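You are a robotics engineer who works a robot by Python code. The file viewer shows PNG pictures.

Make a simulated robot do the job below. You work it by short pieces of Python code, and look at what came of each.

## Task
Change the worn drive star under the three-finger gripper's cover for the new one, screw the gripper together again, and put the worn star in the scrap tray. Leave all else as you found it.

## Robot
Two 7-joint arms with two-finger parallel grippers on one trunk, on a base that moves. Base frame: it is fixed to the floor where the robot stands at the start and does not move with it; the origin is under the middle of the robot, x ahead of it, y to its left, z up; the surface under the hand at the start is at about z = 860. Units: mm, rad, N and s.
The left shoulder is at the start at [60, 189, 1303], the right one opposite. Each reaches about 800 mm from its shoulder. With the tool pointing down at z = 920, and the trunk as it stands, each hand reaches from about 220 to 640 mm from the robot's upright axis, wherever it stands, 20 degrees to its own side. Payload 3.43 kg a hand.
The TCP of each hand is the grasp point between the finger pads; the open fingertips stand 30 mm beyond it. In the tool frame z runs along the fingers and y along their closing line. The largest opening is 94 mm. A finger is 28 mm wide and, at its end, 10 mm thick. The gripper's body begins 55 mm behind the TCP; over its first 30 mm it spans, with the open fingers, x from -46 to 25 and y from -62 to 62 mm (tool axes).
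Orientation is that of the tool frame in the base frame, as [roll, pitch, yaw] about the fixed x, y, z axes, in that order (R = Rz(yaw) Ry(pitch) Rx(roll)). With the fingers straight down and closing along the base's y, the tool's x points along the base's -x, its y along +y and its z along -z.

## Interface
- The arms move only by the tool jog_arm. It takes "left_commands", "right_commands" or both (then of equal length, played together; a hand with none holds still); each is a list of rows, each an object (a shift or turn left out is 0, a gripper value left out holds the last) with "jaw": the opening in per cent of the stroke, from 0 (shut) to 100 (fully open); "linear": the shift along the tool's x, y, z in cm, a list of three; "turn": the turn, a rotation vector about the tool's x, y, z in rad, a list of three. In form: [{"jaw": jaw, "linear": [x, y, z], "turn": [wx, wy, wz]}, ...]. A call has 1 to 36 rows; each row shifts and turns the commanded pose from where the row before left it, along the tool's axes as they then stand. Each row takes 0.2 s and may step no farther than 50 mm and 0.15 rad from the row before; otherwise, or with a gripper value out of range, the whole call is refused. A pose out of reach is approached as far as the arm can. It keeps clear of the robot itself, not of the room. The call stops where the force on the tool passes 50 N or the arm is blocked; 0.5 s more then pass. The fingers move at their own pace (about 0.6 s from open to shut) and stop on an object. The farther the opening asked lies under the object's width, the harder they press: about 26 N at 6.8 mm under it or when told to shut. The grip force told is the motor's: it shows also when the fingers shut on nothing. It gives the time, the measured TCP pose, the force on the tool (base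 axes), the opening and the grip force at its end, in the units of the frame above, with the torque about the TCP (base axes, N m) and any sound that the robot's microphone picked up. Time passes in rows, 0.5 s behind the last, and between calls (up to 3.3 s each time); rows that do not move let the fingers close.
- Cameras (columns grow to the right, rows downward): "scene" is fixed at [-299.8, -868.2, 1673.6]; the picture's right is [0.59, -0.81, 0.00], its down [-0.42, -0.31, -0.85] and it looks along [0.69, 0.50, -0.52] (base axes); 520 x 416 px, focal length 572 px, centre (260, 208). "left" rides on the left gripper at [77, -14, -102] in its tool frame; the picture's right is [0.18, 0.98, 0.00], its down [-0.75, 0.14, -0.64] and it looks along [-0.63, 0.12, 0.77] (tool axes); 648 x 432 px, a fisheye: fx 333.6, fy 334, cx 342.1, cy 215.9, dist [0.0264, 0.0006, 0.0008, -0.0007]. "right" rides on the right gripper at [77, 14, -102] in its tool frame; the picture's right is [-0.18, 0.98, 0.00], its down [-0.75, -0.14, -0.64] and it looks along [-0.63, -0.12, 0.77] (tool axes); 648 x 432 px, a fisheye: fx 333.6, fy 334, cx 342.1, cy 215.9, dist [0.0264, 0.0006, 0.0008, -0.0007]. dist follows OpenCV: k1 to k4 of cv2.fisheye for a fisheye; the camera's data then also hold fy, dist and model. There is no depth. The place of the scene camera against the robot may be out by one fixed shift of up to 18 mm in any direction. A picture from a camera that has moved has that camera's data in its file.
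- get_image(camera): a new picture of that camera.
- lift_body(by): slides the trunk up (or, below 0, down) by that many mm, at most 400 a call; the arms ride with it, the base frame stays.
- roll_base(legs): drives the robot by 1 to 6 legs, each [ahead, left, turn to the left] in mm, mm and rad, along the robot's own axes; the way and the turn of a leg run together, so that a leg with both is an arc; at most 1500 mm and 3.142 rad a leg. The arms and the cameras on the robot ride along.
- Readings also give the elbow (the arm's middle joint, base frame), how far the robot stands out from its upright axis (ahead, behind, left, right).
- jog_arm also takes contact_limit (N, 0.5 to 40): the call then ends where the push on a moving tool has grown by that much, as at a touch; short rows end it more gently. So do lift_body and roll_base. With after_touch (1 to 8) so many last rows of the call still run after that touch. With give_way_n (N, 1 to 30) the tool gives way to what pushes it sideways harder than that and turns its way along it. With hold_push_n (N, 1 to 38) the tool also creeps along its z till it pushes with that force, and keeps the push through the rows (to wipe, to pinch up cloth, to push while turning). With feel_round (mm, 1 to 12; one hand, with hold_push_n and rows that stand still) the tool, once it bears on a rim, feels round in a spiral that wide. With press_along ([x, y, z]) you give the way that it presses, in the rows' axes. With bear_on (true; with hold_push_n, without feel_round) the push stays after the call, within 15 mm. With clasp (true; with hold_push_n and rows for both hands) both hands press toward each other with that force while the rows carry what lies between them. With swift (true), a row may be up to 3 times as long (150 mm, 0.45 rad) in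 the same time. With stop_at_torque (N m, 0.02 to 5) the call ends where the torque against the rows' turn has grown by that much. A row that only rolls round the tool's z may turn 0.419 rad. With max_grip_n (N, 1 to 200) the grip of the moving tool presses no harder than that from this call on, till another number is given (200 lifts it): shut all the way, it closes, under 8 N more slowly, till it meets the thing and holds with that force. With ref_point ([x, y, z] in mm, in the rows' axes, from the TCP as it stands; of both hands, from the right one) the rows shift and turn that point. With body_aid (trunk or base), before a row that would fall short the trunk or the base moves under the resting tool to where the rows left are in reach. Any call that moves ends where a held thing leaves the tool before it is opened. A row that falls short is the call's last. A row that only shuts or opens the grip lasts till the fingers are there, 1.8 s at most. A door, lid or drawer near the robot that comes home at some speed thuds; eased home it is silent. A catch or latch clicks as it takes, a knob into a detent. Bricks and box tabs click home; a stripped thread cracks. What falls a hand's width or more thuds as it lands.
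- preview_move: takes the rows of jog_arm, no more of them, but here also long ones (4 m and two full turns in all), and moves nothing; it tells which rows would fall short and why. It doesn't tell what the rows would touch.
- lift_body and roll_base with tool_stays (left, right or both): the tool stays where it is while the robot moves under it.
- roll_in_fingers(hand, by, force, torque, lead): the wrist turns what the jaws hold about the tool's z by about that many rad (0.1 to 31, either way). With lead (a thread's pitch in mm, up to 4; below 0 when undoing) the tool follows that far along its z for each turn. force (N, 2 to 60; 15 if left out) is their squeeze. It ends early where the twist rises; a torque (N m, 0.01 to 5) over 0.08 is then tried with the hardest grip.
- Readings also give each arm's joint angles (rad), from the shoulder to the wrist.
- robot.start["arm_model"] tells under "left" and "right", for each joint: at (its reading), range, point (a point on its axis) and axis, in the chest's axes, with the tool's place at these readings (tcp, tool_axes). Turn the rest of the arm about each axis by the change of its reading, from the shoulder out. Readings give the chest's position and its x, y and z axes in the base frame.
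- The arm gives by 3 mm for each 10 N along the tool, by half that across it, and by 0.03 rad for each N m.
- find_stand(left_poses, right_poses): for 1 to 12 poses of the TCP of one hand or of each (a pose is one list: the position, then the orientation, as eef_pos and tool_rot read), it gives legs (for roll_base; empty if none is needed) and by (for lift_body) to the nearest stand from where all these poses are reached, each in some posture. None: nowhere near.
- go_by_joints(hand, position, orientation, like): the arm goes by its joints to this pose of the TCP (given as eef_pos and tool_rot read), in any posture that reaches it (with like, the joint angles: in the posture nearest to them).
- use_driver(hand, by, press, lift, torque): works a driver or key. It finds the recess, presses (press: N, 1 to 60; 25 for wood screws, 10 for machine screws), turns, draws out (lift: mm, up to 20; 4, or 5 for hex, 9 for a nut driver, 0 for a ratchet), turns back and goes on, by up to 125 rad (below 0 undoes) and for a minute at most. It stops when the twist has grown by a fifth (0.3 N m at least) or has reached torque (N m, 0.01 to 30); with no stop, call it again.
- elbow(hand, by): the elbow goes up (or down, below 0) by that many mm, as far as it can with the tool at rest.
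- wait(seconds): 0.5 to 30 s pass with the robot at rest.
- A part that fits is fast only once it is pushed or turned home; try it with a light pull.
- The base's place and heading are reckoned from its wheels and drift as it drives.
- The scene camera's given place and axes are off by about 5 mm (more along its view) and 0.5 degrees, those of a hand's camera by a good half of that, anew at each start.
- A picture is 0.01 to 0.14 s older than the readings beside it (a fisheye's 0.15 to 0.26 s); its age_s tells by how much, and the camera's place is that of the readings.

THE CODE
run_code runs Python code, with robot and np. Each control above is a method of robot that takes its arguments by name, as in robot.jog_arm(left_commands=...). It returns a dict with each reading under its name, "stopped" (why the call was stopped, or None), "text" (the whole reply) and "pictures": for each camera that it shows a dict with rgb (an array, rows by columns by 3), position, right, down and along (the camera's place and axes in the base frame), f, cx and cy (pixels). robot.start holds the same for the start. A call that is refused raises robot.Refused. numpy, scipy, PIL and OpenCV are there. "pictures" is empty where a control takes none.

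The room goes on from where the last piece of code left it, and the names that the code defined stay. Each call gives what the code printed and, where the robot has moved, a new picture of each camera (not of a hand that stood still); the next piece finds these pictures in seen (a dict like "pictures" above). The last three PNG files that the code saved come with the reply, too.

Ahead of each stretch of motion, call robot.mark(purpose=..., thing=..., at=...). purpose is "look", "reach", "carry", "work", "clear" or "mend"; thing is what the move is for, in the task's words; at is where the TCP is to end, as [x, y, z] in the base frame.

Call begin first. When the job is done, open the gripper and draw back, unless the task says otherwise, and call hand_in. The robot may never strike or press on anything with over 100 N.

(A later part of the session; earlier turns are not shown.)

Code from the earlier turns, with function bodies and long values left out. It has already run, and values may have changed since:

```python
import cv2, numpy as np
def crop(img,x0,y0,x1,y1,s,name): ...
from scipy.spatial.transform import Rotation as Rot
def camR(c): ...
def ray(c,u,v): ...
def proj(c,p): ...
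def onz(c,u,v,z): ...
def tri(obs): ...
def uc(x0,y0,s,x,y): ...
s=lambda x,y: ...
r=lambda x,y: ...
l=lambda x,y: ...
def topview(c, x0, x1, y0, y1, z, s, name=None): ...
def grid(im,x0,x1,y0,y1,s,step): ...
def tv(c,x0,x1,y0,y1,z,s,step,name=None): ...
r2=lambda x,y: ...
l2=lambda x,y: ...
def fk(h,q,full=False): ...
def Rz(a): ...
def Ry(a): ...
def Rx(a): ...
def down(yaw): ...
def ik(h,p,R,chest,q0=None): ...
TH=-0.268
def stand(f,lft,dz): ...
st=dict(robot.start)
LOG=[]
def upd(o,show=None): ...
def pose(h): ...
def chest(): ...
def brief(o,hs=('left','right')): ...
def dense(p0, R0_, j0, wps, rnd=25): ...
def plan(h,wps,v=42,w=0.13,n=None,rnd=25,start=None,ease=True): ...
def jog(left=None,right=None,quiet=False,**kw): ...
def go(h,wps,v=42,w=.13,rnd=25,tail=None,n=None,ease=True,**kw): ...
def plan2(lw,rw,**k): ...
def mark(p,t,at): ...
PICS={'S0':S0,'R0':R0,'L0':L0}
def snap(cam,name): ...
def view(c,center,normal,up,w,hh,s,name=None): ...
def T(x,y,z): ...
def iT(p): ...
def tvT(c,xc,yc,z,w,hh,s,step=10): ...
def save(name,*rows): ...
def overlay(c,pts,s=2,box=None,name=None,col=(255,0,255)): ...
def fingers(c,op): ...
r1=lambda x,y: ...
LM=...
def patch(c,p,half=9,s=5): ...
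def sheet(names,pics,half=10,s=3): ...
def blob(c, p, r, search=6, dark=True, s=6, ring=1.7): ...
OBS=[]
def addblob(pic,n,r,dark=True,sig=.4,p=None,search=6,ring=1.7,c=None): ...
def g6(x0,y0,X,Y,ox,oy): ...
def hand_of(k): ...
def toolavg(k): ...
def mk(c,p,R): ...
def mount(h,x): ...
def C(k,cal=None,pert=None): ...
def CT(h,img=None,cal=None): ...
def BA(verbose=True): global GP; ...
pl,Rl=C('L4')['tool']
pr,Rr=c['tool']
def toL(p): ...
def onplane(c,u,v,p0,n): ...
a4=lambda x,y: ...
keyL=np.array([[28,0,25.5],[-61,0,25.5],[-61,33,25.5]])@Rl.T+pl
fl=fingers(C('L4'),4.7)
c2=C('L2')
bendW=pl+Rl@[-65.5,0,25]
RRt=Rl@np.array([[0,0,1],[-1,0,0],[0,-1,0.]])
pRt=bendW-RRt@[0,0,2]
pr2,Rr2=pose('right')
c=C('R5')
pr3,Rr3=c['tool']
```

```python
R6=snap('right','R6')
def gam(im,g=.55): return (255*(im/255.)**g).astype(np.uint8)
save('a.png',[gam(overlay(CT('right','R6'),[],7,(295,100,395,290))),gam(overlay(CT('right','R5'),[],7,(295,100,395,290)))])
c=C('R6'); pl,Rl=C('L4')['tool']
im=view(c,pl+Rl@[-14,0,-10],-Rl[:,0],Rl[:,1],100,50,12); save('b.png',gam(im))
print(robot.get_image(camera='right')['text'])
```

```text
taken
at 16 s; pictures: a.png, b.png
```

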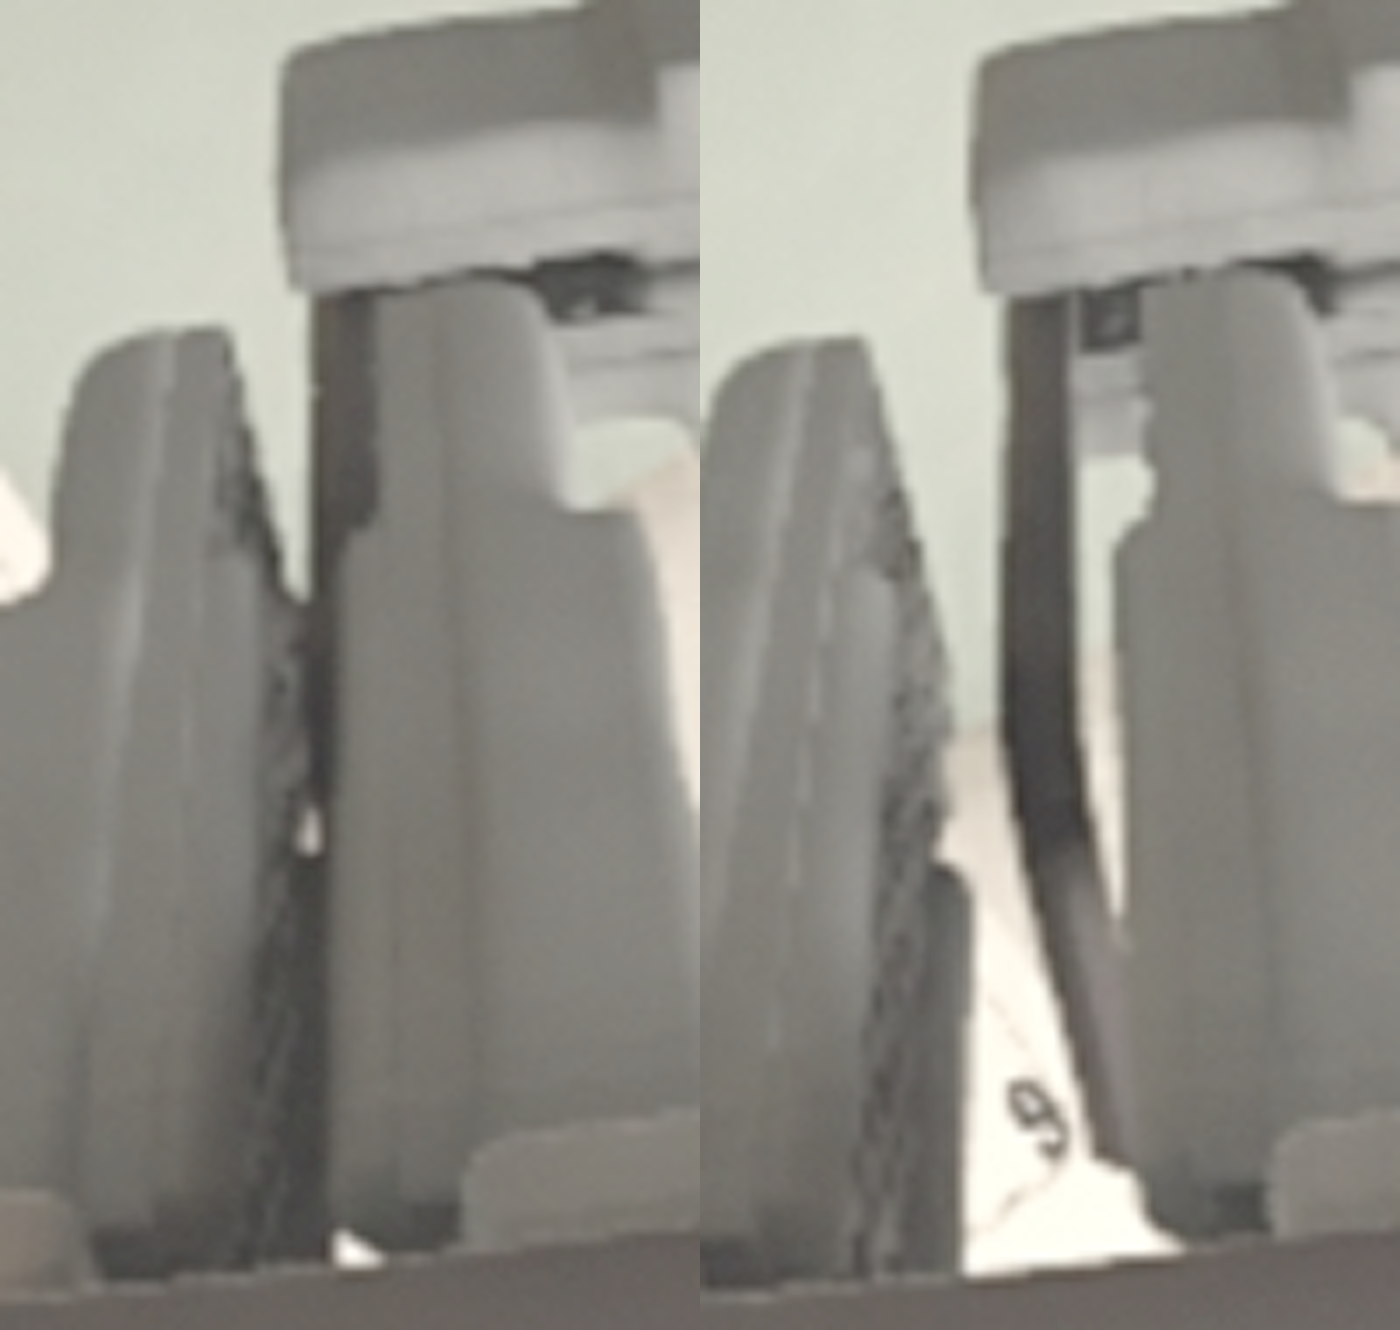

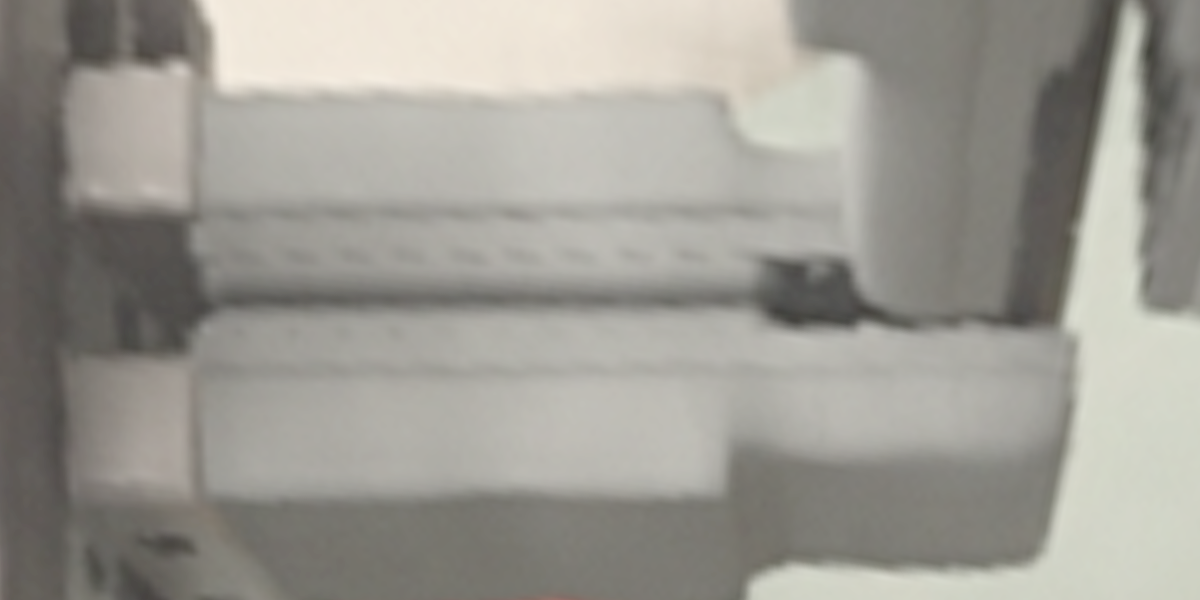

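```python
p,R=pose('right')
mark('mend','hex key',p-R[:,2]*6.5)
o=jog(right=[{'jaw':14},{'linear':[0,0,-.4]},{'linear':[0,0,-.25]},{'jaw':0}]); print(st['left_contact_force'],st['left_wrist_torque'],st['left_opening'])
R7=snap('right','R7')
save('a.png',[gam(overlay(CT('right','R7'),[],7,(295,100,395,290)))])
HANDOVER=(pose('left'),pose('right'))
```

```text
t 17.1 stopped: None
  right [572.9, -275.6, 1103.9] [2.442, 0.301, 2.868] F [0.1, -0.4, 0.4] T [0.05, -0.01, 0.01] open 4.3 26.4 q [0.141, 0.433, 0.695, 1.567, 1.286, 0.773, -1.372]
  > right joints allow a turn about the tool's z of: [4.538, -2.094]
[-0.3, 0.3, -0.3] [-0.06, -0.02, 0.0] 4.7
at 17 s; pictures: scene, right, a.png
```

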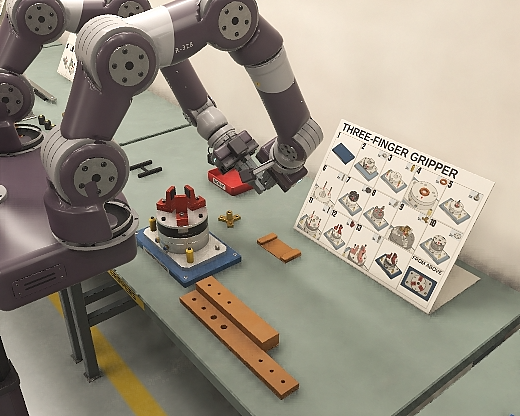

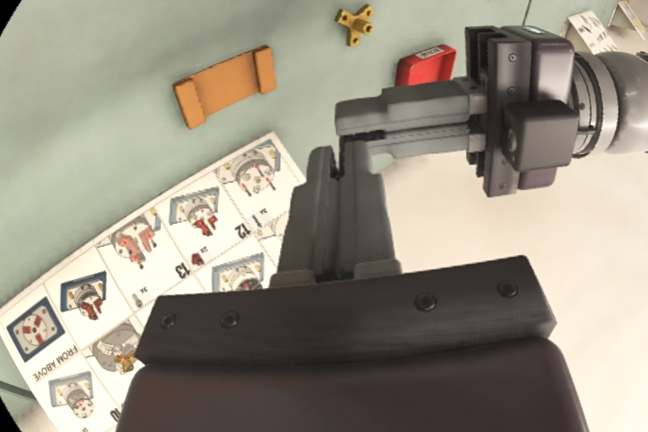

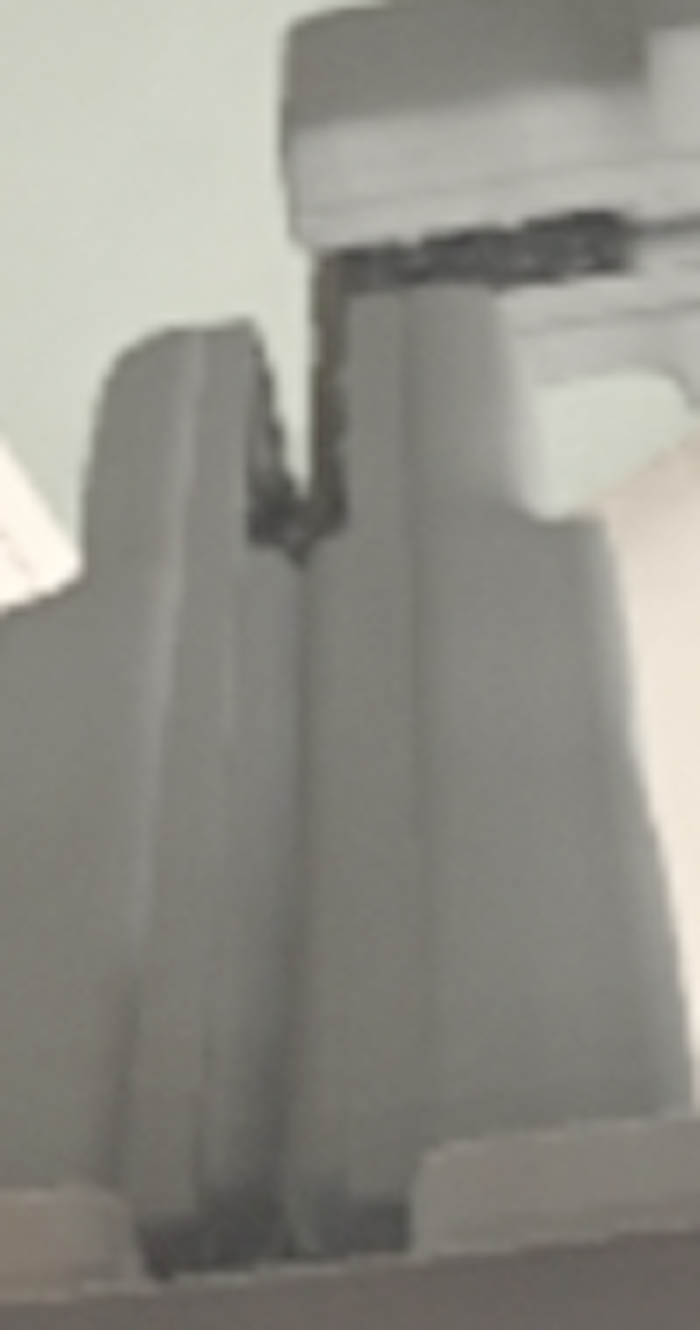

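```python
p,R=pose('right')
mark('work','hex key',p-R[:,2]*2)
o=jog(right=[{'linear':[0,0,-.2]},{},{},{}]); print('right F tool',R.T@st['right_contact_force'],'left F',R.T@st['left_contact_force'],st['left_opening'])
```

```text
t 18.0 stopped: None
  right [573.0, -276.6, 1105.0] [2.44, 0.303, 2.869] F [1.4, 1.9, -1.5] T [0.03, -0.02, -0.04] open 4.3 26.6 q [0.145, 0.431, 0.696, 1.571, 1.286, 0.775, -1.374]
  > right joints allow a turn about the tool's z of: [4.538, -2.094]
right F tool [-0.35  0.61  2.71] left F [ 1.13 -0.19 -2.94] 4.7
at 18 s; pictures: scene
```

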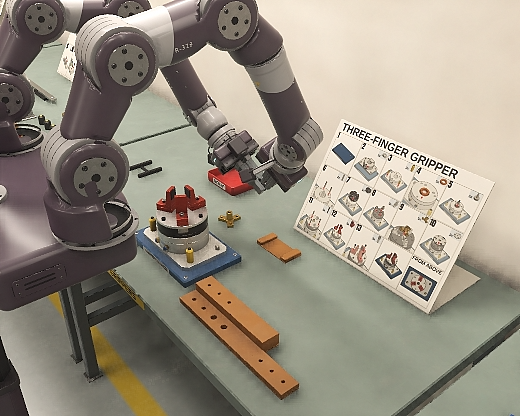

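```python
HANDOVER=(pose('left'),pose('right'))
pl,Rl=pose('left'); pr,Rr=pose('right')
RLw=Rz(TH)@Rx(-np.radians(35))@down(-np.pi/2); pLw=T(525,265,1060)
KEYLEN=100.
fR=LM['fR']
mark('clear','hex key',pl-Rl[:,2]*45)
o=jog(left=[{'jaw':25},{'linear':[0,0,-1.5]},{'linear':[0,0,-3.0]}])
lw=[(T(620,120,1110),None,60),(pLw,RLw,70)]
rw=[(np.r_[fR[:2],1150],down(TH)),(np.r_[fR[:2],1012+KEYLEN],down(TH))]
lr=plan('left',lw); rr=[{}]+plan('right',rw,rnd=15)
n=max(len(lr),len(rr)); z_=[{'linear':[0,0,0]}]
print(robot.preview_move(left_commands=lr+z_*(n-len(lr)),right_commands=z_+rr[1:]+z_*(n-len(rr)))['text'],len(lr),len(rr))
R8=snap('right','R8')
save('a.png',[gam(overlay(CT('right','R8'),[np.array([[0,0,100],[0,0,9],[-34,0,9]])],7,(295,60,395,200)))])
```

```text
t 19.5 stopped: None
  left [607.3, -180.1, 1091.4] [2.693, 0.822, 0.959] F [-0.4, 0.3, 1.1] T [0.0, 0.02, 0.0] open 23.6 0.1 q [-0.103, 0.489, 0.834, 1.375, 1.545, 0.838, -2.953]
  > left joints allow a turn about the tool's z of: [0.349, -6.109]
every row is in reach 9 10
at 19 s; pictures: scene, left, a.png
```

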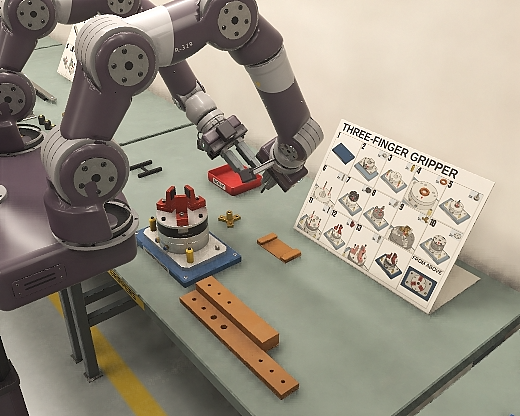

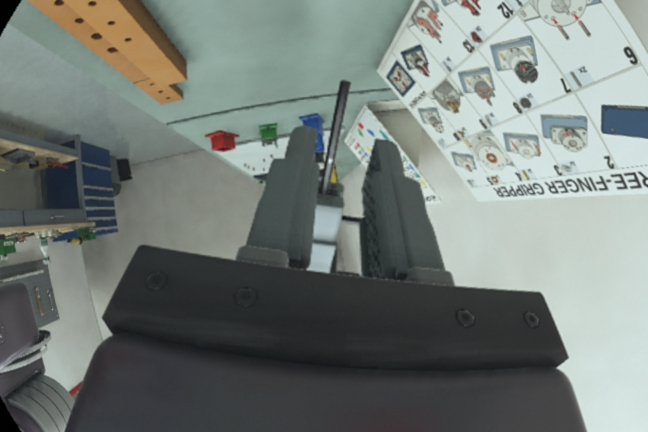

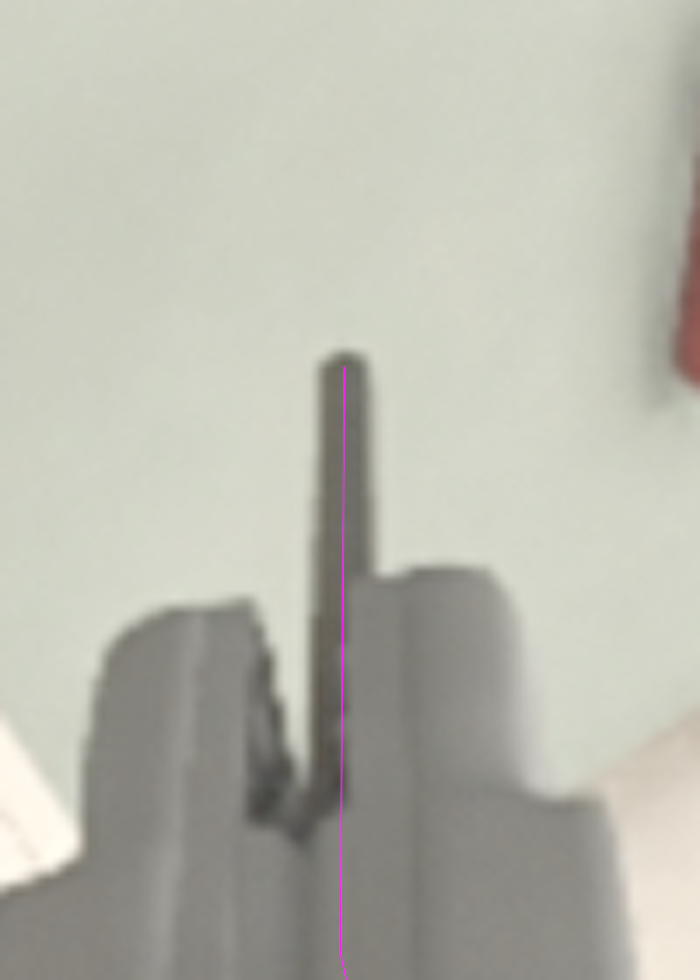

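```python
L8=snap('left','L8')
mark('reach','finger screw',np.r_[fR[:2],1012+KEYLEN])
o=jog(lr,rr)
R9=snap('right','R9');L9=snap('left','L9')
def circ(p,r,n=24): a=np.linspace(0,2*np.pi,n+1); return np.array(p)+np.c_[r*np.cos(a),r*np.sin(a),0*a]
def around(c,p,pts,hw=60,s=6,g=.7):
    u,v=np.round(proj(c,p)).astype(int); u=int(np.clip(u,hw,648-hw)); v=int(np.clip(v,hw,432-hw))
    return gam(overlay(c,pts,s,(u-hw,v-hw,u+hw,v+hw)),g)
c=C('R9'); p,R=c['tool']; key=np.array([[0,0,KEYLEN],[0,0,30]])@R.T+p
marks=[circ(LM[n],4.25) for n in['fR','fL','fF','cN','cL','cR']]
save('a.png',[around(c,LM['fR']+[0,20,0],marks+[key],85,5)]); save('b.png',around(C('L9'),T(511,77,1000),marks+[key],85,6))
```

```text
t 22.6 stopped: None
  left [573.9, 117.3, 1060.8] [-3.137, 0.612, 1.309] F [-0.6, -1.2, 0.2] T [-0.01, 0.01, -0.02] open 69.5 0.0 q [0.564, 0.517, 0.714, 1.557, 0.71, 0.846, -2.733]
  right [483.8, -94.9, 1114.5] [3.138, 0.003, 2.874] F [-1.0, 0.3, -0.8] T [-0.02, 0.0, 0.01] open 4.3 25.8 q [-0.684, 0.48, 0.271, 1.922, 0.003, 0.466, 0.67]
  > left joints allow a turn about the tool's z of: [0.349, -5.76]
  > right joints allow a turn about the tool's z of: [2.269, -3.665]
at 23 s; pictures: scene, right, left, a.png, b.png
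```

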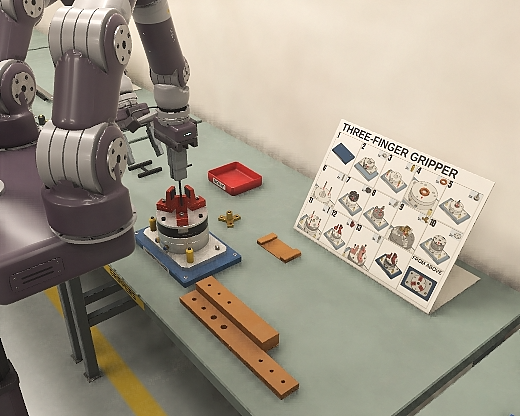

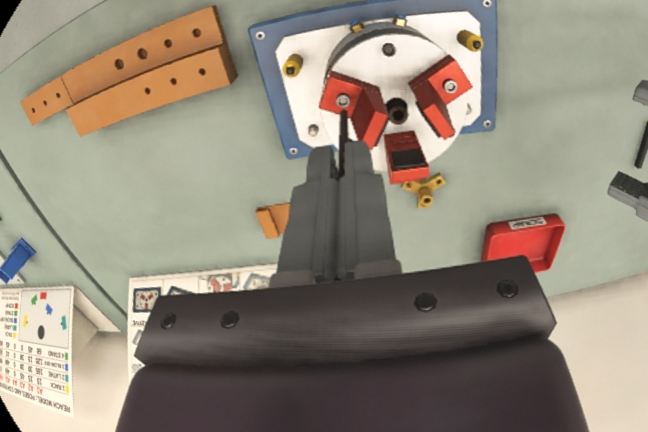

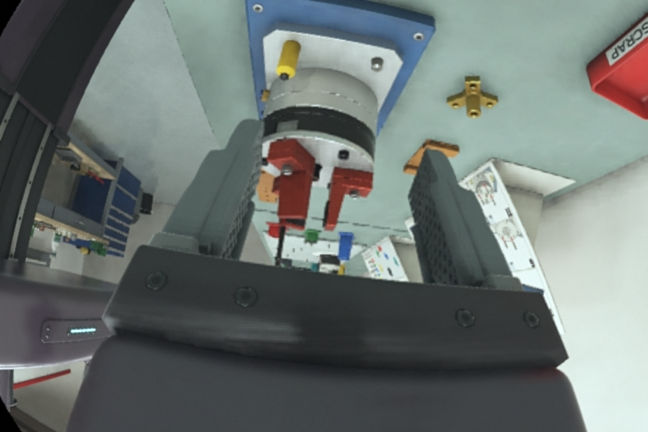

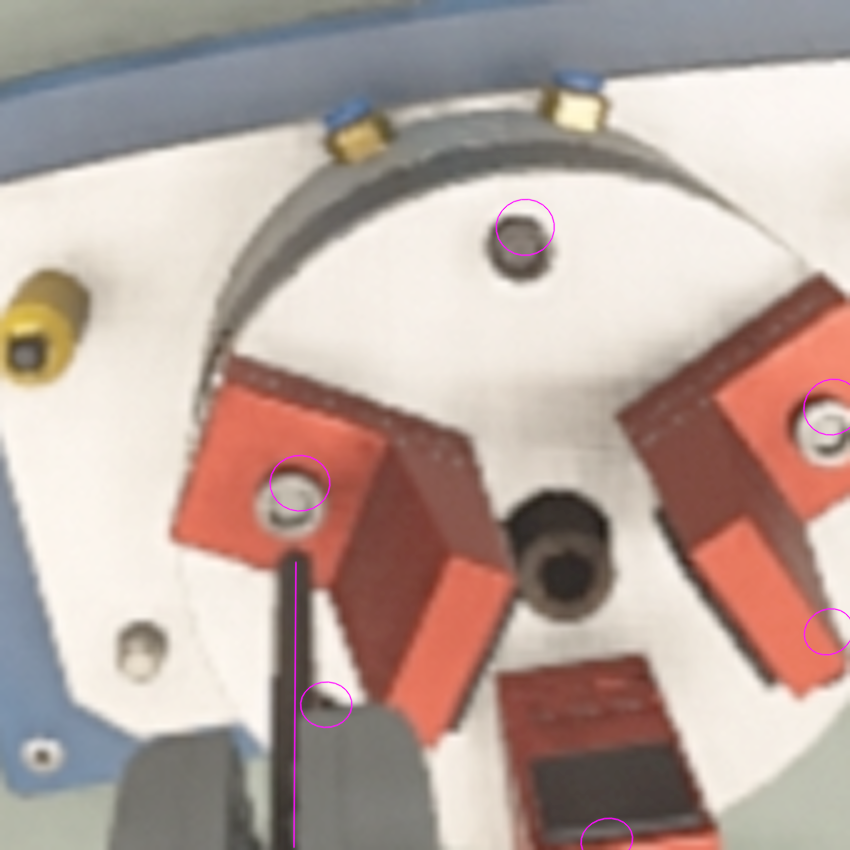

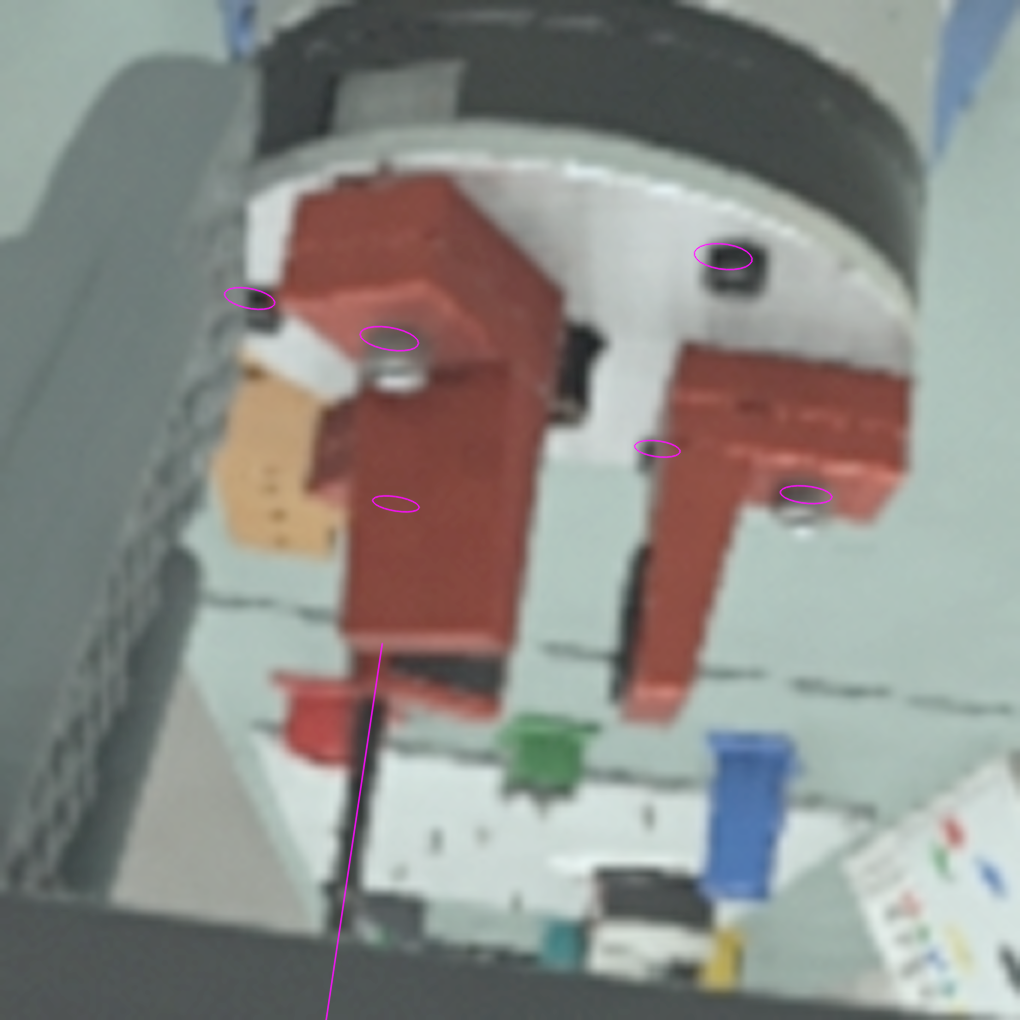

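```python
def uvaround(c,p,hw,s,x,y):
    u,v=np.round(proj(c,p)).astype(int); u=int(np.clip(u,hw,648-hw)); v=int(np.clip(v,hw,432-hw))
    return uc(u-hw,v-hw,s,x,y)
cR9,cL9=C('R9'),C('L9')
for n in['B1','B2','B3','B4']: print(n,*addblob('R9',n,4.6,False,search=5,ring=1.4,c=cR9))
for n in['tall1','tall2','tall3','end1','end2','end3']: print(n,*addblob('R9',n,3.3,search=6,c=cR9))
for n in['nutL','nutR','startop']: print(n,*addblob('R9',n,3.7,search=5,sig=.7,c=cR9))
print(*addblob('R9','cN',4.5,search=5,c=cR9))
for n in['B1','B4']: print(n,*addblob('L9',n,4.6,False,search=6,ring=1.4,c=cL9))
print(*addblob('L9','startop',3.7,search=6,sig=.7,c=cL9))
ua=lambda x,y:uvaround(cR9,LM['fR']+[0,20,0],85,5,x,y); ub=lambda x,y:uvaround(cL9,T(511,77,1000),85,6,x,y)
OBS+=[('R9','fR',*ua(291,504),.4),('R9','fL',*ua(827,433),.4),('L9','fL',*ub(396,377),.4),('L9','fF',*ub(802,520),.5),('L9','cL',*ub(736,268),.4)]
LM['hub']=T(512,77,985); OBS+=[('R9','hub',*ua(566,576),.4),('L9','hub',*ub(561,412),1.)]
BA()
```

```text
B1 [480.83  63.56 879.45] 66.36657
B2 [ 419.95 -154.77  879.43] 39.597916
B3 [ 551.05 -191.46  879.38] 35.84371
B4 [611.13  27.19 879.38] 28.136314
tall1 [ 419.27 -224.34  890.61] 70.88035
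tall2 [ 409.82 -259.19  890.58] 66.96291
tall3 [ 400.24 -294.12  890.61] 67.49199
end1 [ 319.85 -432.61  872.49] 59.35877
end2 [ 311.36 -463.6   872.48] 54.382614
end3 [ 303.1  -494.76  872.48] 54.10091
nutL [503.63  26.21 925.85] 64.26705
nutR [ 459.26 -135.01  925.82] 69.798546
startop [680.89 -72.43 888.59] 72.77181
[468.51 -50.6  969.86] 126.315926
B1 [479.74  67.63 879.45] 32.83455
B4 [609.65  27.25 879.38] 21.35887
[679.53 -71.38 888.59] 54.496223
left [-2.23  1.17  2.97] [-4.51 -2.33  0.59] sd [0.38 0.21 0.42] [1.9  1.38 1.01]
right [ 4.3   0.86 -1.19] [-1.44 -3.25 -2.74] sd [0.41 0.22 0.45] [1.69 1.37 1.13]
gp [ 13.62   0.81  23.87  39.49 -63.66  21.66 -63.73] odo [ 1.28 -1.37] 0.5780896349157316 cost 67.5471991841986 270
[('L0', 'B1', [1.1, 0.2]), ('L0', 'fL', [-2.1, 0.5]), ('L0', 'fR', [-2.0, -0.1]), ('L9', 'B1', [0.2, 2.7]), ('L9', 'fL', [0.1, -1.8]), ('L9', 'hub', [-2.2, -1.1]), ('R1', 'fR', [1.1, -0.0]), ('left', 'tipf', [0.1, -1.2]), ('right', 'tipf', [-0.1, 1.3])]
B1 [444.84 190.09 880.12] [0.49 0.58 0.62]
B2 [444.19 -36.29 880.21] [0.54 0.45 0.59]
B3 [579.76 -36.4  880.23] [0.38 0.37 0.59]
B4 [579.81 188.84 880.29] [0.46 0.56 0.61]
cL [536.68 119.16 971.  ] [0.46 0.71 0.62]
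cN [463.63  76.43 971.01] [0.44 0.47 0.63]
cR [536.47  34.53 971.01] [0.89 0.96 0.66]
end1 [ 421.6  -328.59  872.85] [0.76 0.82 1.24]
end2 [ 421.69 -360.8   872.83] [0.81 0.9  1.24]
end3 [ 421.54 -392.71  872.82] [0.85 0.99 1.25]
fF [557.33  74.51 992.6 ] [0.59 1.03 0.65]
fL [490.49 114.85 992.6 ] [0.43 0.52 0.65]
fR [490.3   38.05 992.49] [0.45 0.48 0.68]
hub [513.34  76.42 980.33] [0.74 0.51 1.35]
nutL [476.96 159.37 927.34] [0.69 0.62 1.22]
nutR [476.53  -6.6  927.42] [0.59 0.57 1.05]
startop [672.13 112.27 890.01] [0.66 0.57 0.92]
tall1 [ 462.3  -103.11  891.21] [0.5  0.43 0.57]
tall2 [ 462.07 -139.02  891.18] [0.51 0.44 0.57]
tall3 [ 461.96 -175.11  891.2 ] [0.53 0.47 0.58]
at 23 s; pictures: none, as the robot has not moved
```

```python
OBS[:]=[o_ for o_ in OBS if not((o_[0] in('L0','R0','R1') and o_[1][0]=='f') or (o_[0]=='L9' and o_[1] in('B1',)))]
OBS+=[('L0','fL',*uc(0,0,4,356,322),.6),('L0','fR',*uc(0,0,4,102,240),.6),('R1','fR',*uc(498,0,6,556,236),.6),('R1','fF',*uc(498,0,6,668,583),.6),('R0','fL',*uc(300,60,4,902,470),.6)]
BA()
c=C('R9'); p,R=c['tool']; key=np.array([[0,0,KEYLEN],[0,0,30]])@R.T+p
marks=[circ(LM[n],4.25) for n in['fR','fL','fF','cN','cL','cR','B1','B4']]
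print('tip',iT(key[0]),R[:,2]*1000)
save('a.png',[around(C('L9'),LM['B1'],marks,40,6),around(c,LM['fR'],marks+[key],40,6)],[around(C('L9'),LM['fL'],marks+[key],40,6),around(C('L9'),key[1]-[0,0,40],marks+[key],40,6)])
```

```text
left [-2.25  1.19  3.03] [-4.72 -2.62  0.57] sd [0.38 0.21 0.42] [1.89 1.37 1.  ]
right [ 4.26  0.87 -1.11] [-1.74 -3.39 -2.87] sd [0.41 0.22 0.45] [1.69 1.35 1.13]
gp [ 13.59   0.79  23.83  39.49 -63.6   21.66 -63.68] odo [ 1.24 -1.12] 0.49451365506274647 cost 41.73316991549511 268
[('L9', 'hub', [-1.8, -1.0]), ('left', 'tipf', [0.2, -1.3]), ('right', 'tipf', [-0.1, 1.2])]
B1 [445.11 189.25 880.69] [0.53 0.55 0.61]
B2 [444.43 -36.38 880.64] [0.54 0.45 0.58]
B3 [579.86 -36.48 880.56] [0.38 0.37 0.58]
B4 [579.7  188.76 880.56] [0.46 0.56 0.6 ]
cL [536.53 118.96 970.99] [0.46 0.7  0.61]
cN [463.81  76.31 970.99] [0.44 0.47 0.62]
cR [536.61  34.37 970.99] [0.88 0.96 0.65]
end1 [ 421.84 -328.46  873.31] [0.76 0.81 1.22]
end2 [ 421.93 -360.63  873.3 ] [0.8  0.89 1.22]
end3 [ 421.79 -392.51  873.29] [0.85 0.98 1.23]
fF [556.54  76.78 993.69] [0.58 0.95 0.58]
fL [490.36 114.46 993.73] [0.42 0.48 0.56]
fR [490.13  38.15 993.72] [0.43 0.46 0.58]
hub [513.44  76.31 980.48] [0.7  0.5  1.28]
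nutL [477.12 159.18 927.29] [0.68 0.63 1.2 ]
nutR [476.73  -6.73 927.33] [0.59 0.57 1.04]
startop [672.16 112.1  890.04] [0.66 0.58 0.92]
tall1 [ 462.47 -103.19  891.44] [0.49 0.42 0.56]
tall2 [ 462.24 -139.08  891.42] [0.5  0.43 0.56]
tall3 [ 462.13 -175.15  891.44] [0.52 0.47 0.58]
tip [ 490.36   38.37 1014.64] [   0.83    3.42 -999.99]
at 23 s; pictures: a.png
```

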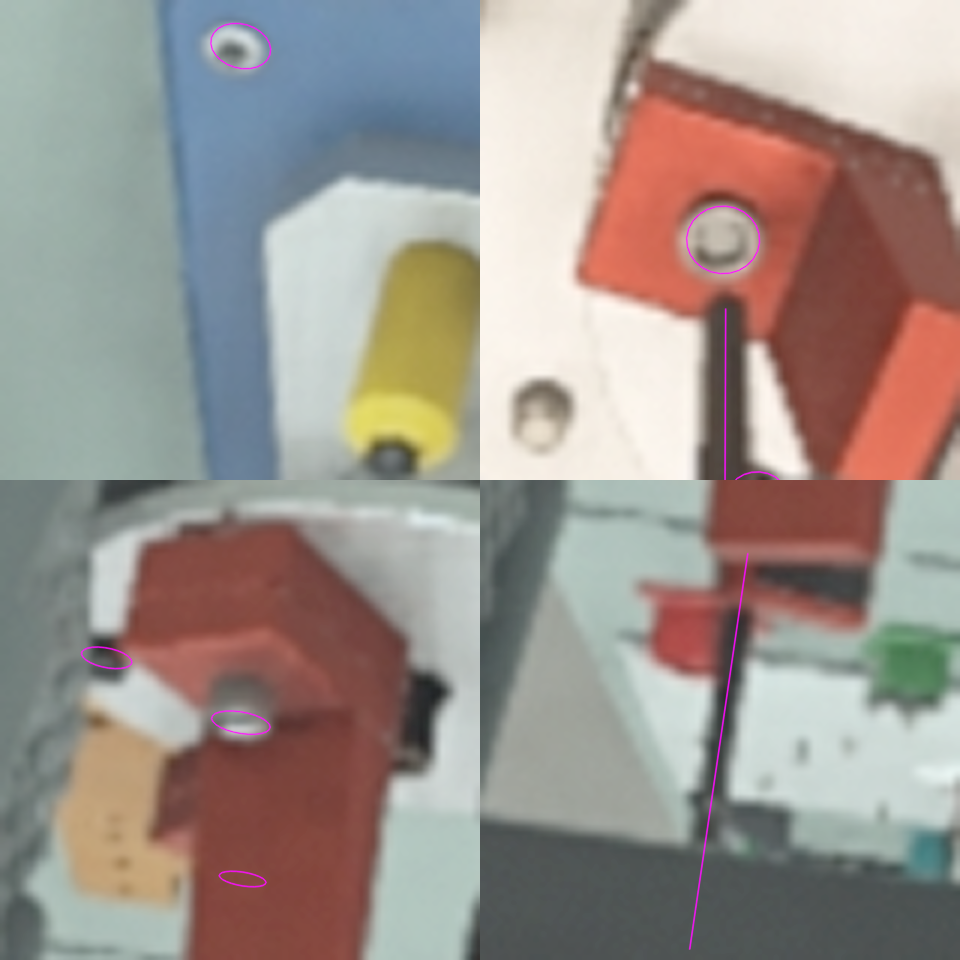

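```python
def tipmove(h,tip,Rn,L=None,cur=None,**k):
    return go(h,[(np.array(tip)-Rn[:,2]*(L or KEYLEN),Rn)],**k)
mark('reach','finger screw',LM['fR']+[0,0,6+KEYLEN])
d=LM['fR']+[0,0,6]-key[0]; Rr=c['tool'][1]
o=jog(right=[{'linear':list(Rr.T@d/10*.65)},{'linear':list(Rr.T@d/10*.35)}])
mark('work','finger screw',LM['fR']+[0,0,KEYLEN])
o=upd(robot.use_driver(hand='right',by=-25,press=10,lift=5)); brief(o,['right']); print(o.keys())
R10=snap('right','R10');L10=snap('left','L10')
c=C('R10'); p,R=c['tool']; key=np.array([[0,0,KEYLEN],[0,0,30]])@R.T+p; print(iT(key[0]))
save('a.png',[around(c,LM['fR'],marks+[key],50,7),around(C('L10'),LM['fR'],marks+[key],50,7)])
```

```text
t 23.5 stopped: None
  right [482.0, -91.1, 1098.3] [3.14, 0.003, 2.874] F [-0.2, -0.1, 0.7] T [-0.01, 0.02, -0.01] open 4.3 26.2 q [-0.688, 0.492, 0.286, 1.911, 0.003, 0.445, 0.675]
  > right joints allow a turn about the tool's z of: [2.269, -3.665]
t 81.2 stopped: None
  right [481.5, -93.7, 1100.0] [3.137, -0.003, -0.467] F [0.2, 0.3, -0.6] T [-0.01, 0.02, -0.03] open 4.3 25.9 q [-0.689, 0.374, 0.504, 1.77, -0.009, 0.496, -2.253]
  > turned: -13.561
dict_keys(['stopped', 'text', 't', 'left_eef_pos', 'left_tool_rot', 'left_contact_force', 'left_wrist_torque', 'left_opening', 'left_finger_force', 'left_joint angles', 'left_elbow', 'right_eef_pos', 'right_tool_rot', 'right_contact_force', 'right_wrist_torque', 'right_opening', 'right_finger_force', 'right_joint angles', 'right_elbow', 'trunk travel left (down, up)', 'robot x, y, heading', 'stands out', 'chest position', 'chest axes', 'turned', 'pictures'])
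[489.7   36.85 999.96]
at 81 s; pictures: scene, right, a.png
```

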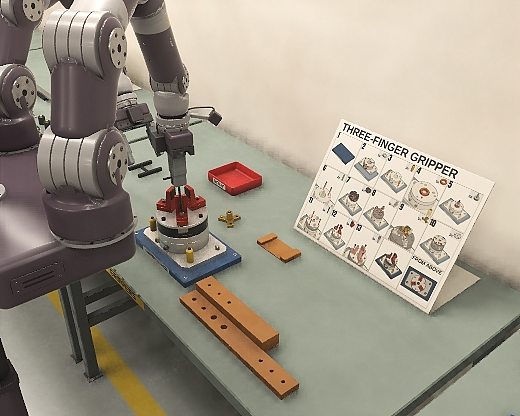

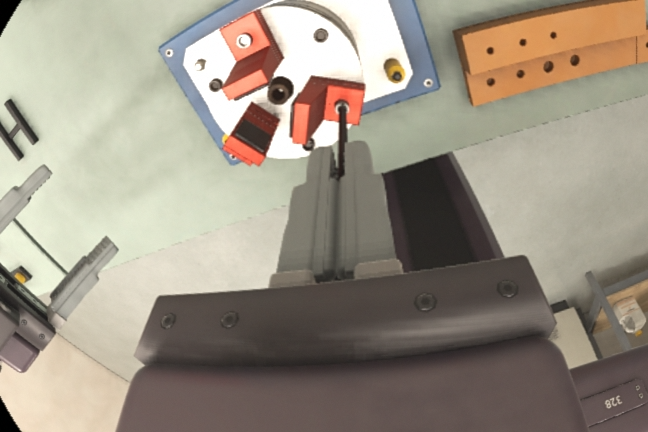

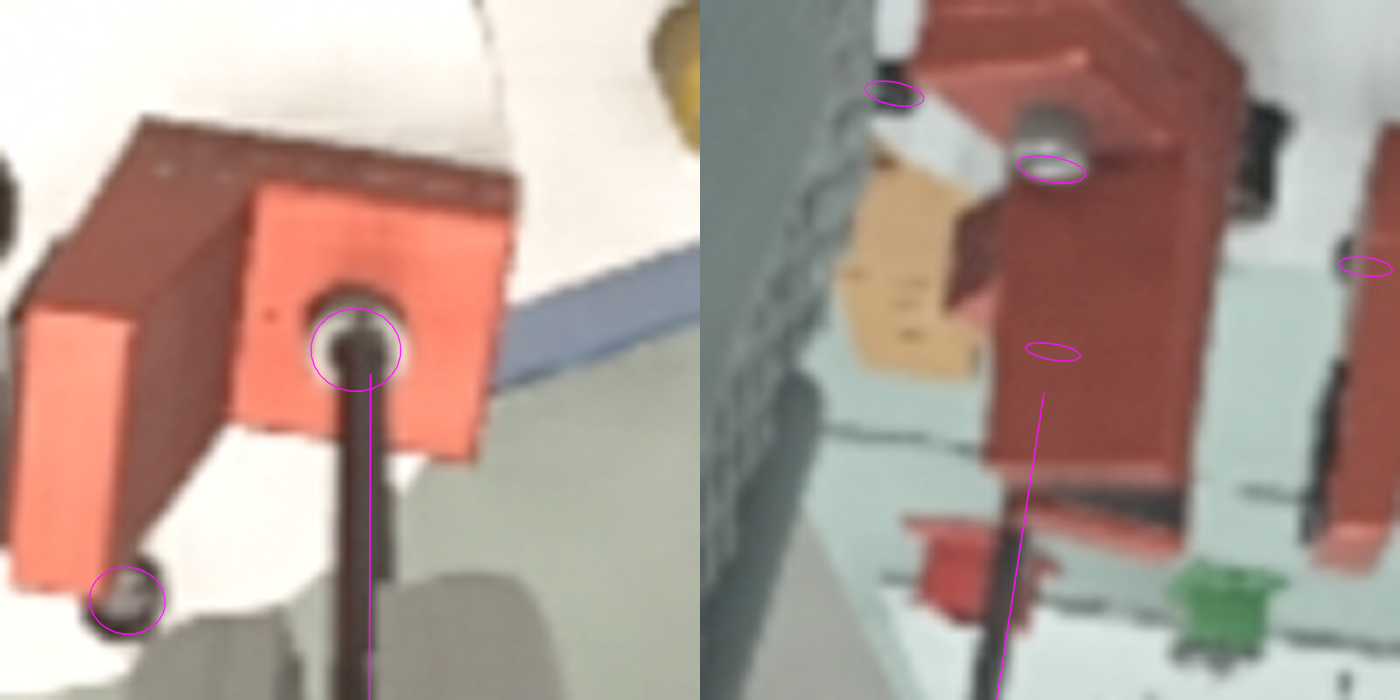

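```python
import time
t0=time.time()
o=upd(robot.use_driver(hand='right',by=-25,press=10,lift=5)); brief(o,['right']); print(time.time()-t0)
R11=snap('right','R11');L11=snap('left','L11')
c=C('R11'); p,R=c['tool']; key=np.array([[0,0,KEYLEN],[0,0,30]])@R.T+p; print(iT(key[0]))
save('a.png',[around(c,LM['fR'],marks+[key],50,7),around(C('L11'),LM['fR'],marks+[key],50,7)])
```

```text
t 135.5 stopped: None
  right [482.2, -93.5, 1106.9] [-3.141, 0.017, -0.507] F [-0.1, 0.5, -0.4] T [0.01, -0.03, -0.01] open 4.3 26.5 q [-0.681, 0.326, 0.559, 1.728, 0.026, 0.536, -2.253]
  > turned: -12.13
194.08548712730408
[ 487.48   38.14 1006.57]
at 136 s; pictures: scene, right, a.png
```

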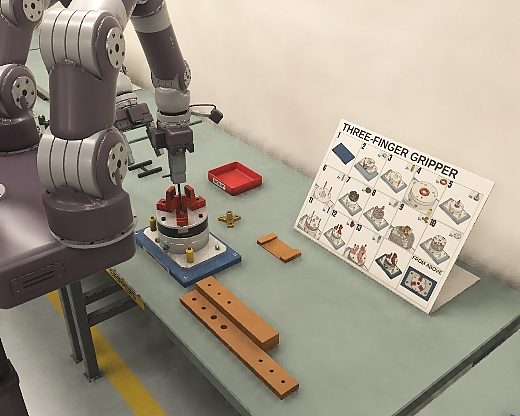

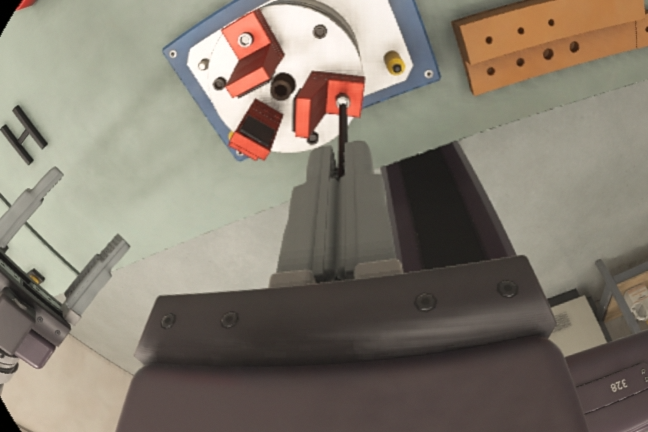

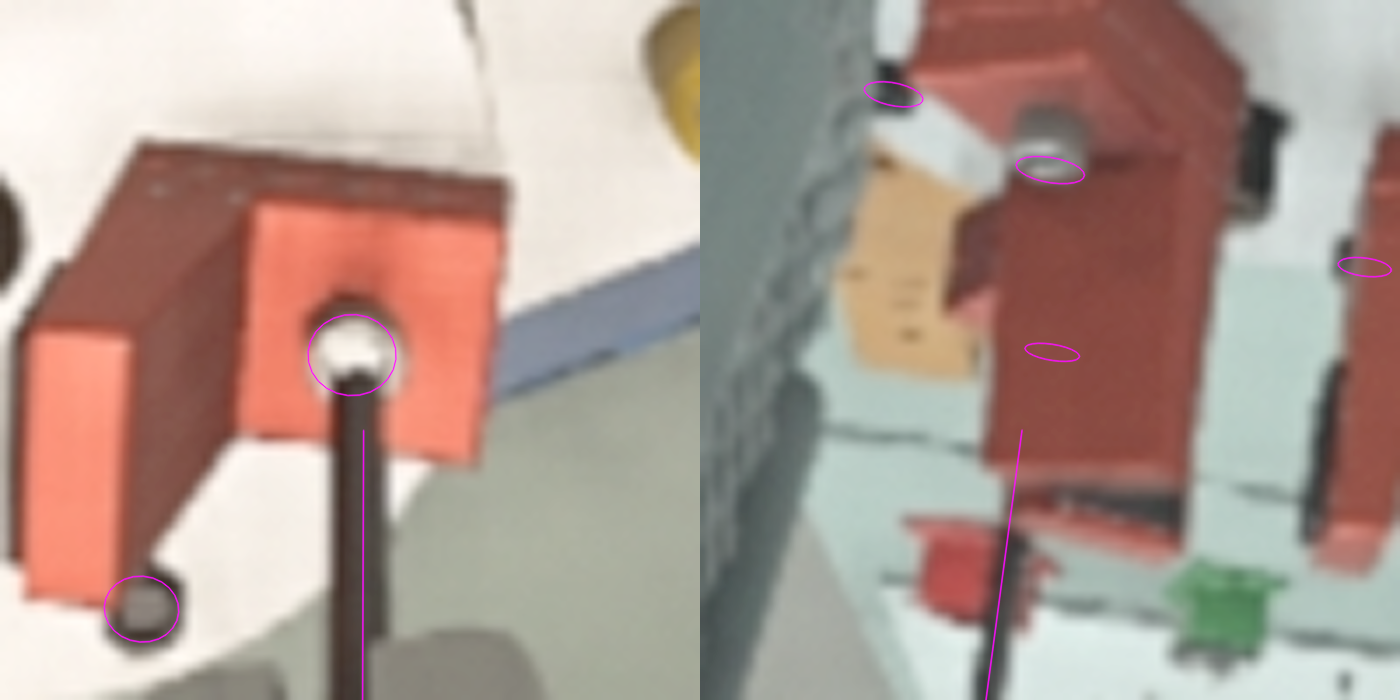

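```python
kk=[np.array([[0,0,100],[0,0,9],[-34,0,9]])]
save('a.png',[gam(overlay(CT('right',k),kk,8,(315,85,370,195))) for k in('R8','R10','R11')])
S11=snap('scene','S11'); crop(S11['rgb'],140,140,220,230,10,'b.png')
```

```text
at 136 s; pictures: a.png, b.png
```

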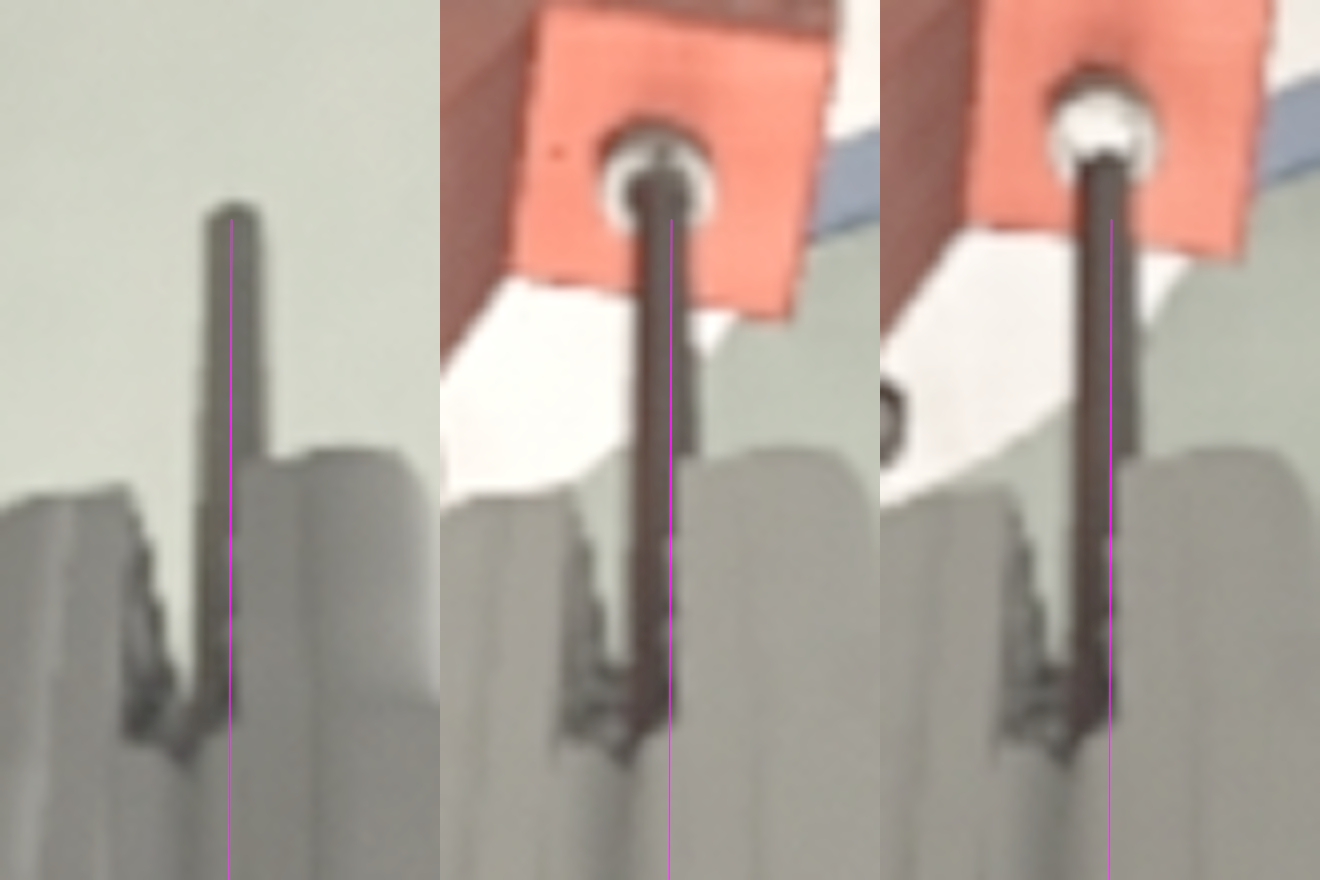

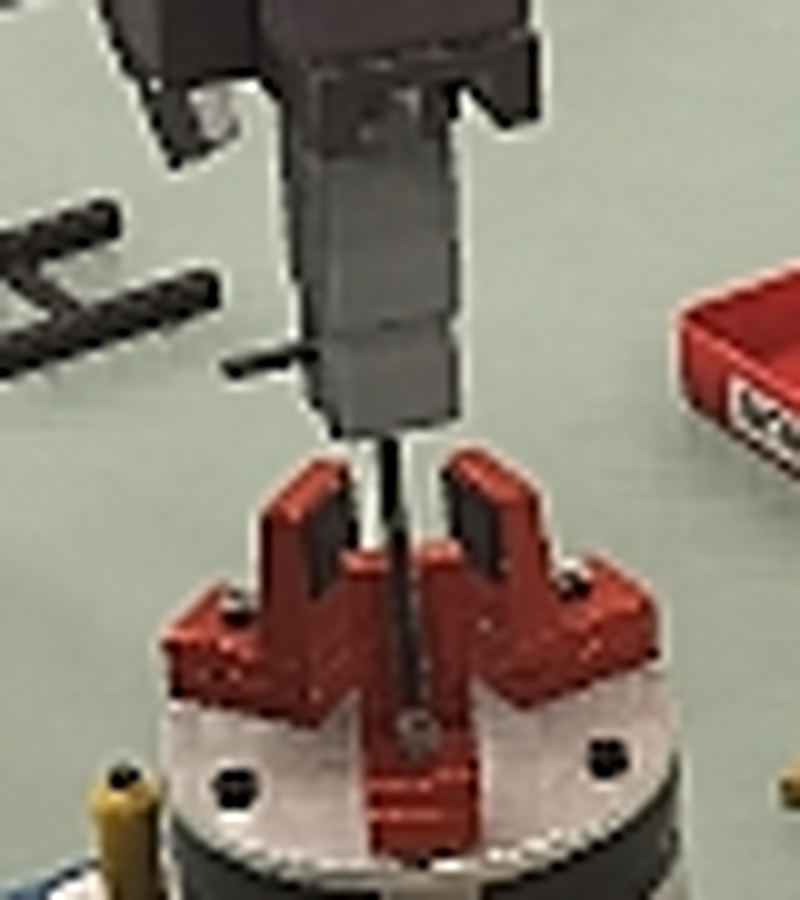

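```python
save('a.png',[tvT(C(k),490,38,988.7,44,44,10,5) for k in('R9','R10','R11')])
for k in('R9','R10','R11'): print(k,iT(C(k)['position']))
save('b.png',[cv2.resize(PICS[k]['rgb'][195:225,170:196],None,fx=22,fy=22,interpolation=cv2.INTER_CUBIC) for k in('S1','S11')])
```

```text
R9 [ 408.83   52.93 1217.4 ]
R10 [ 566.28    6.91 1202.97]
R11 [ 566.39    3.1  1207.86]
at 136 s; pictures: a.png, b.png
```

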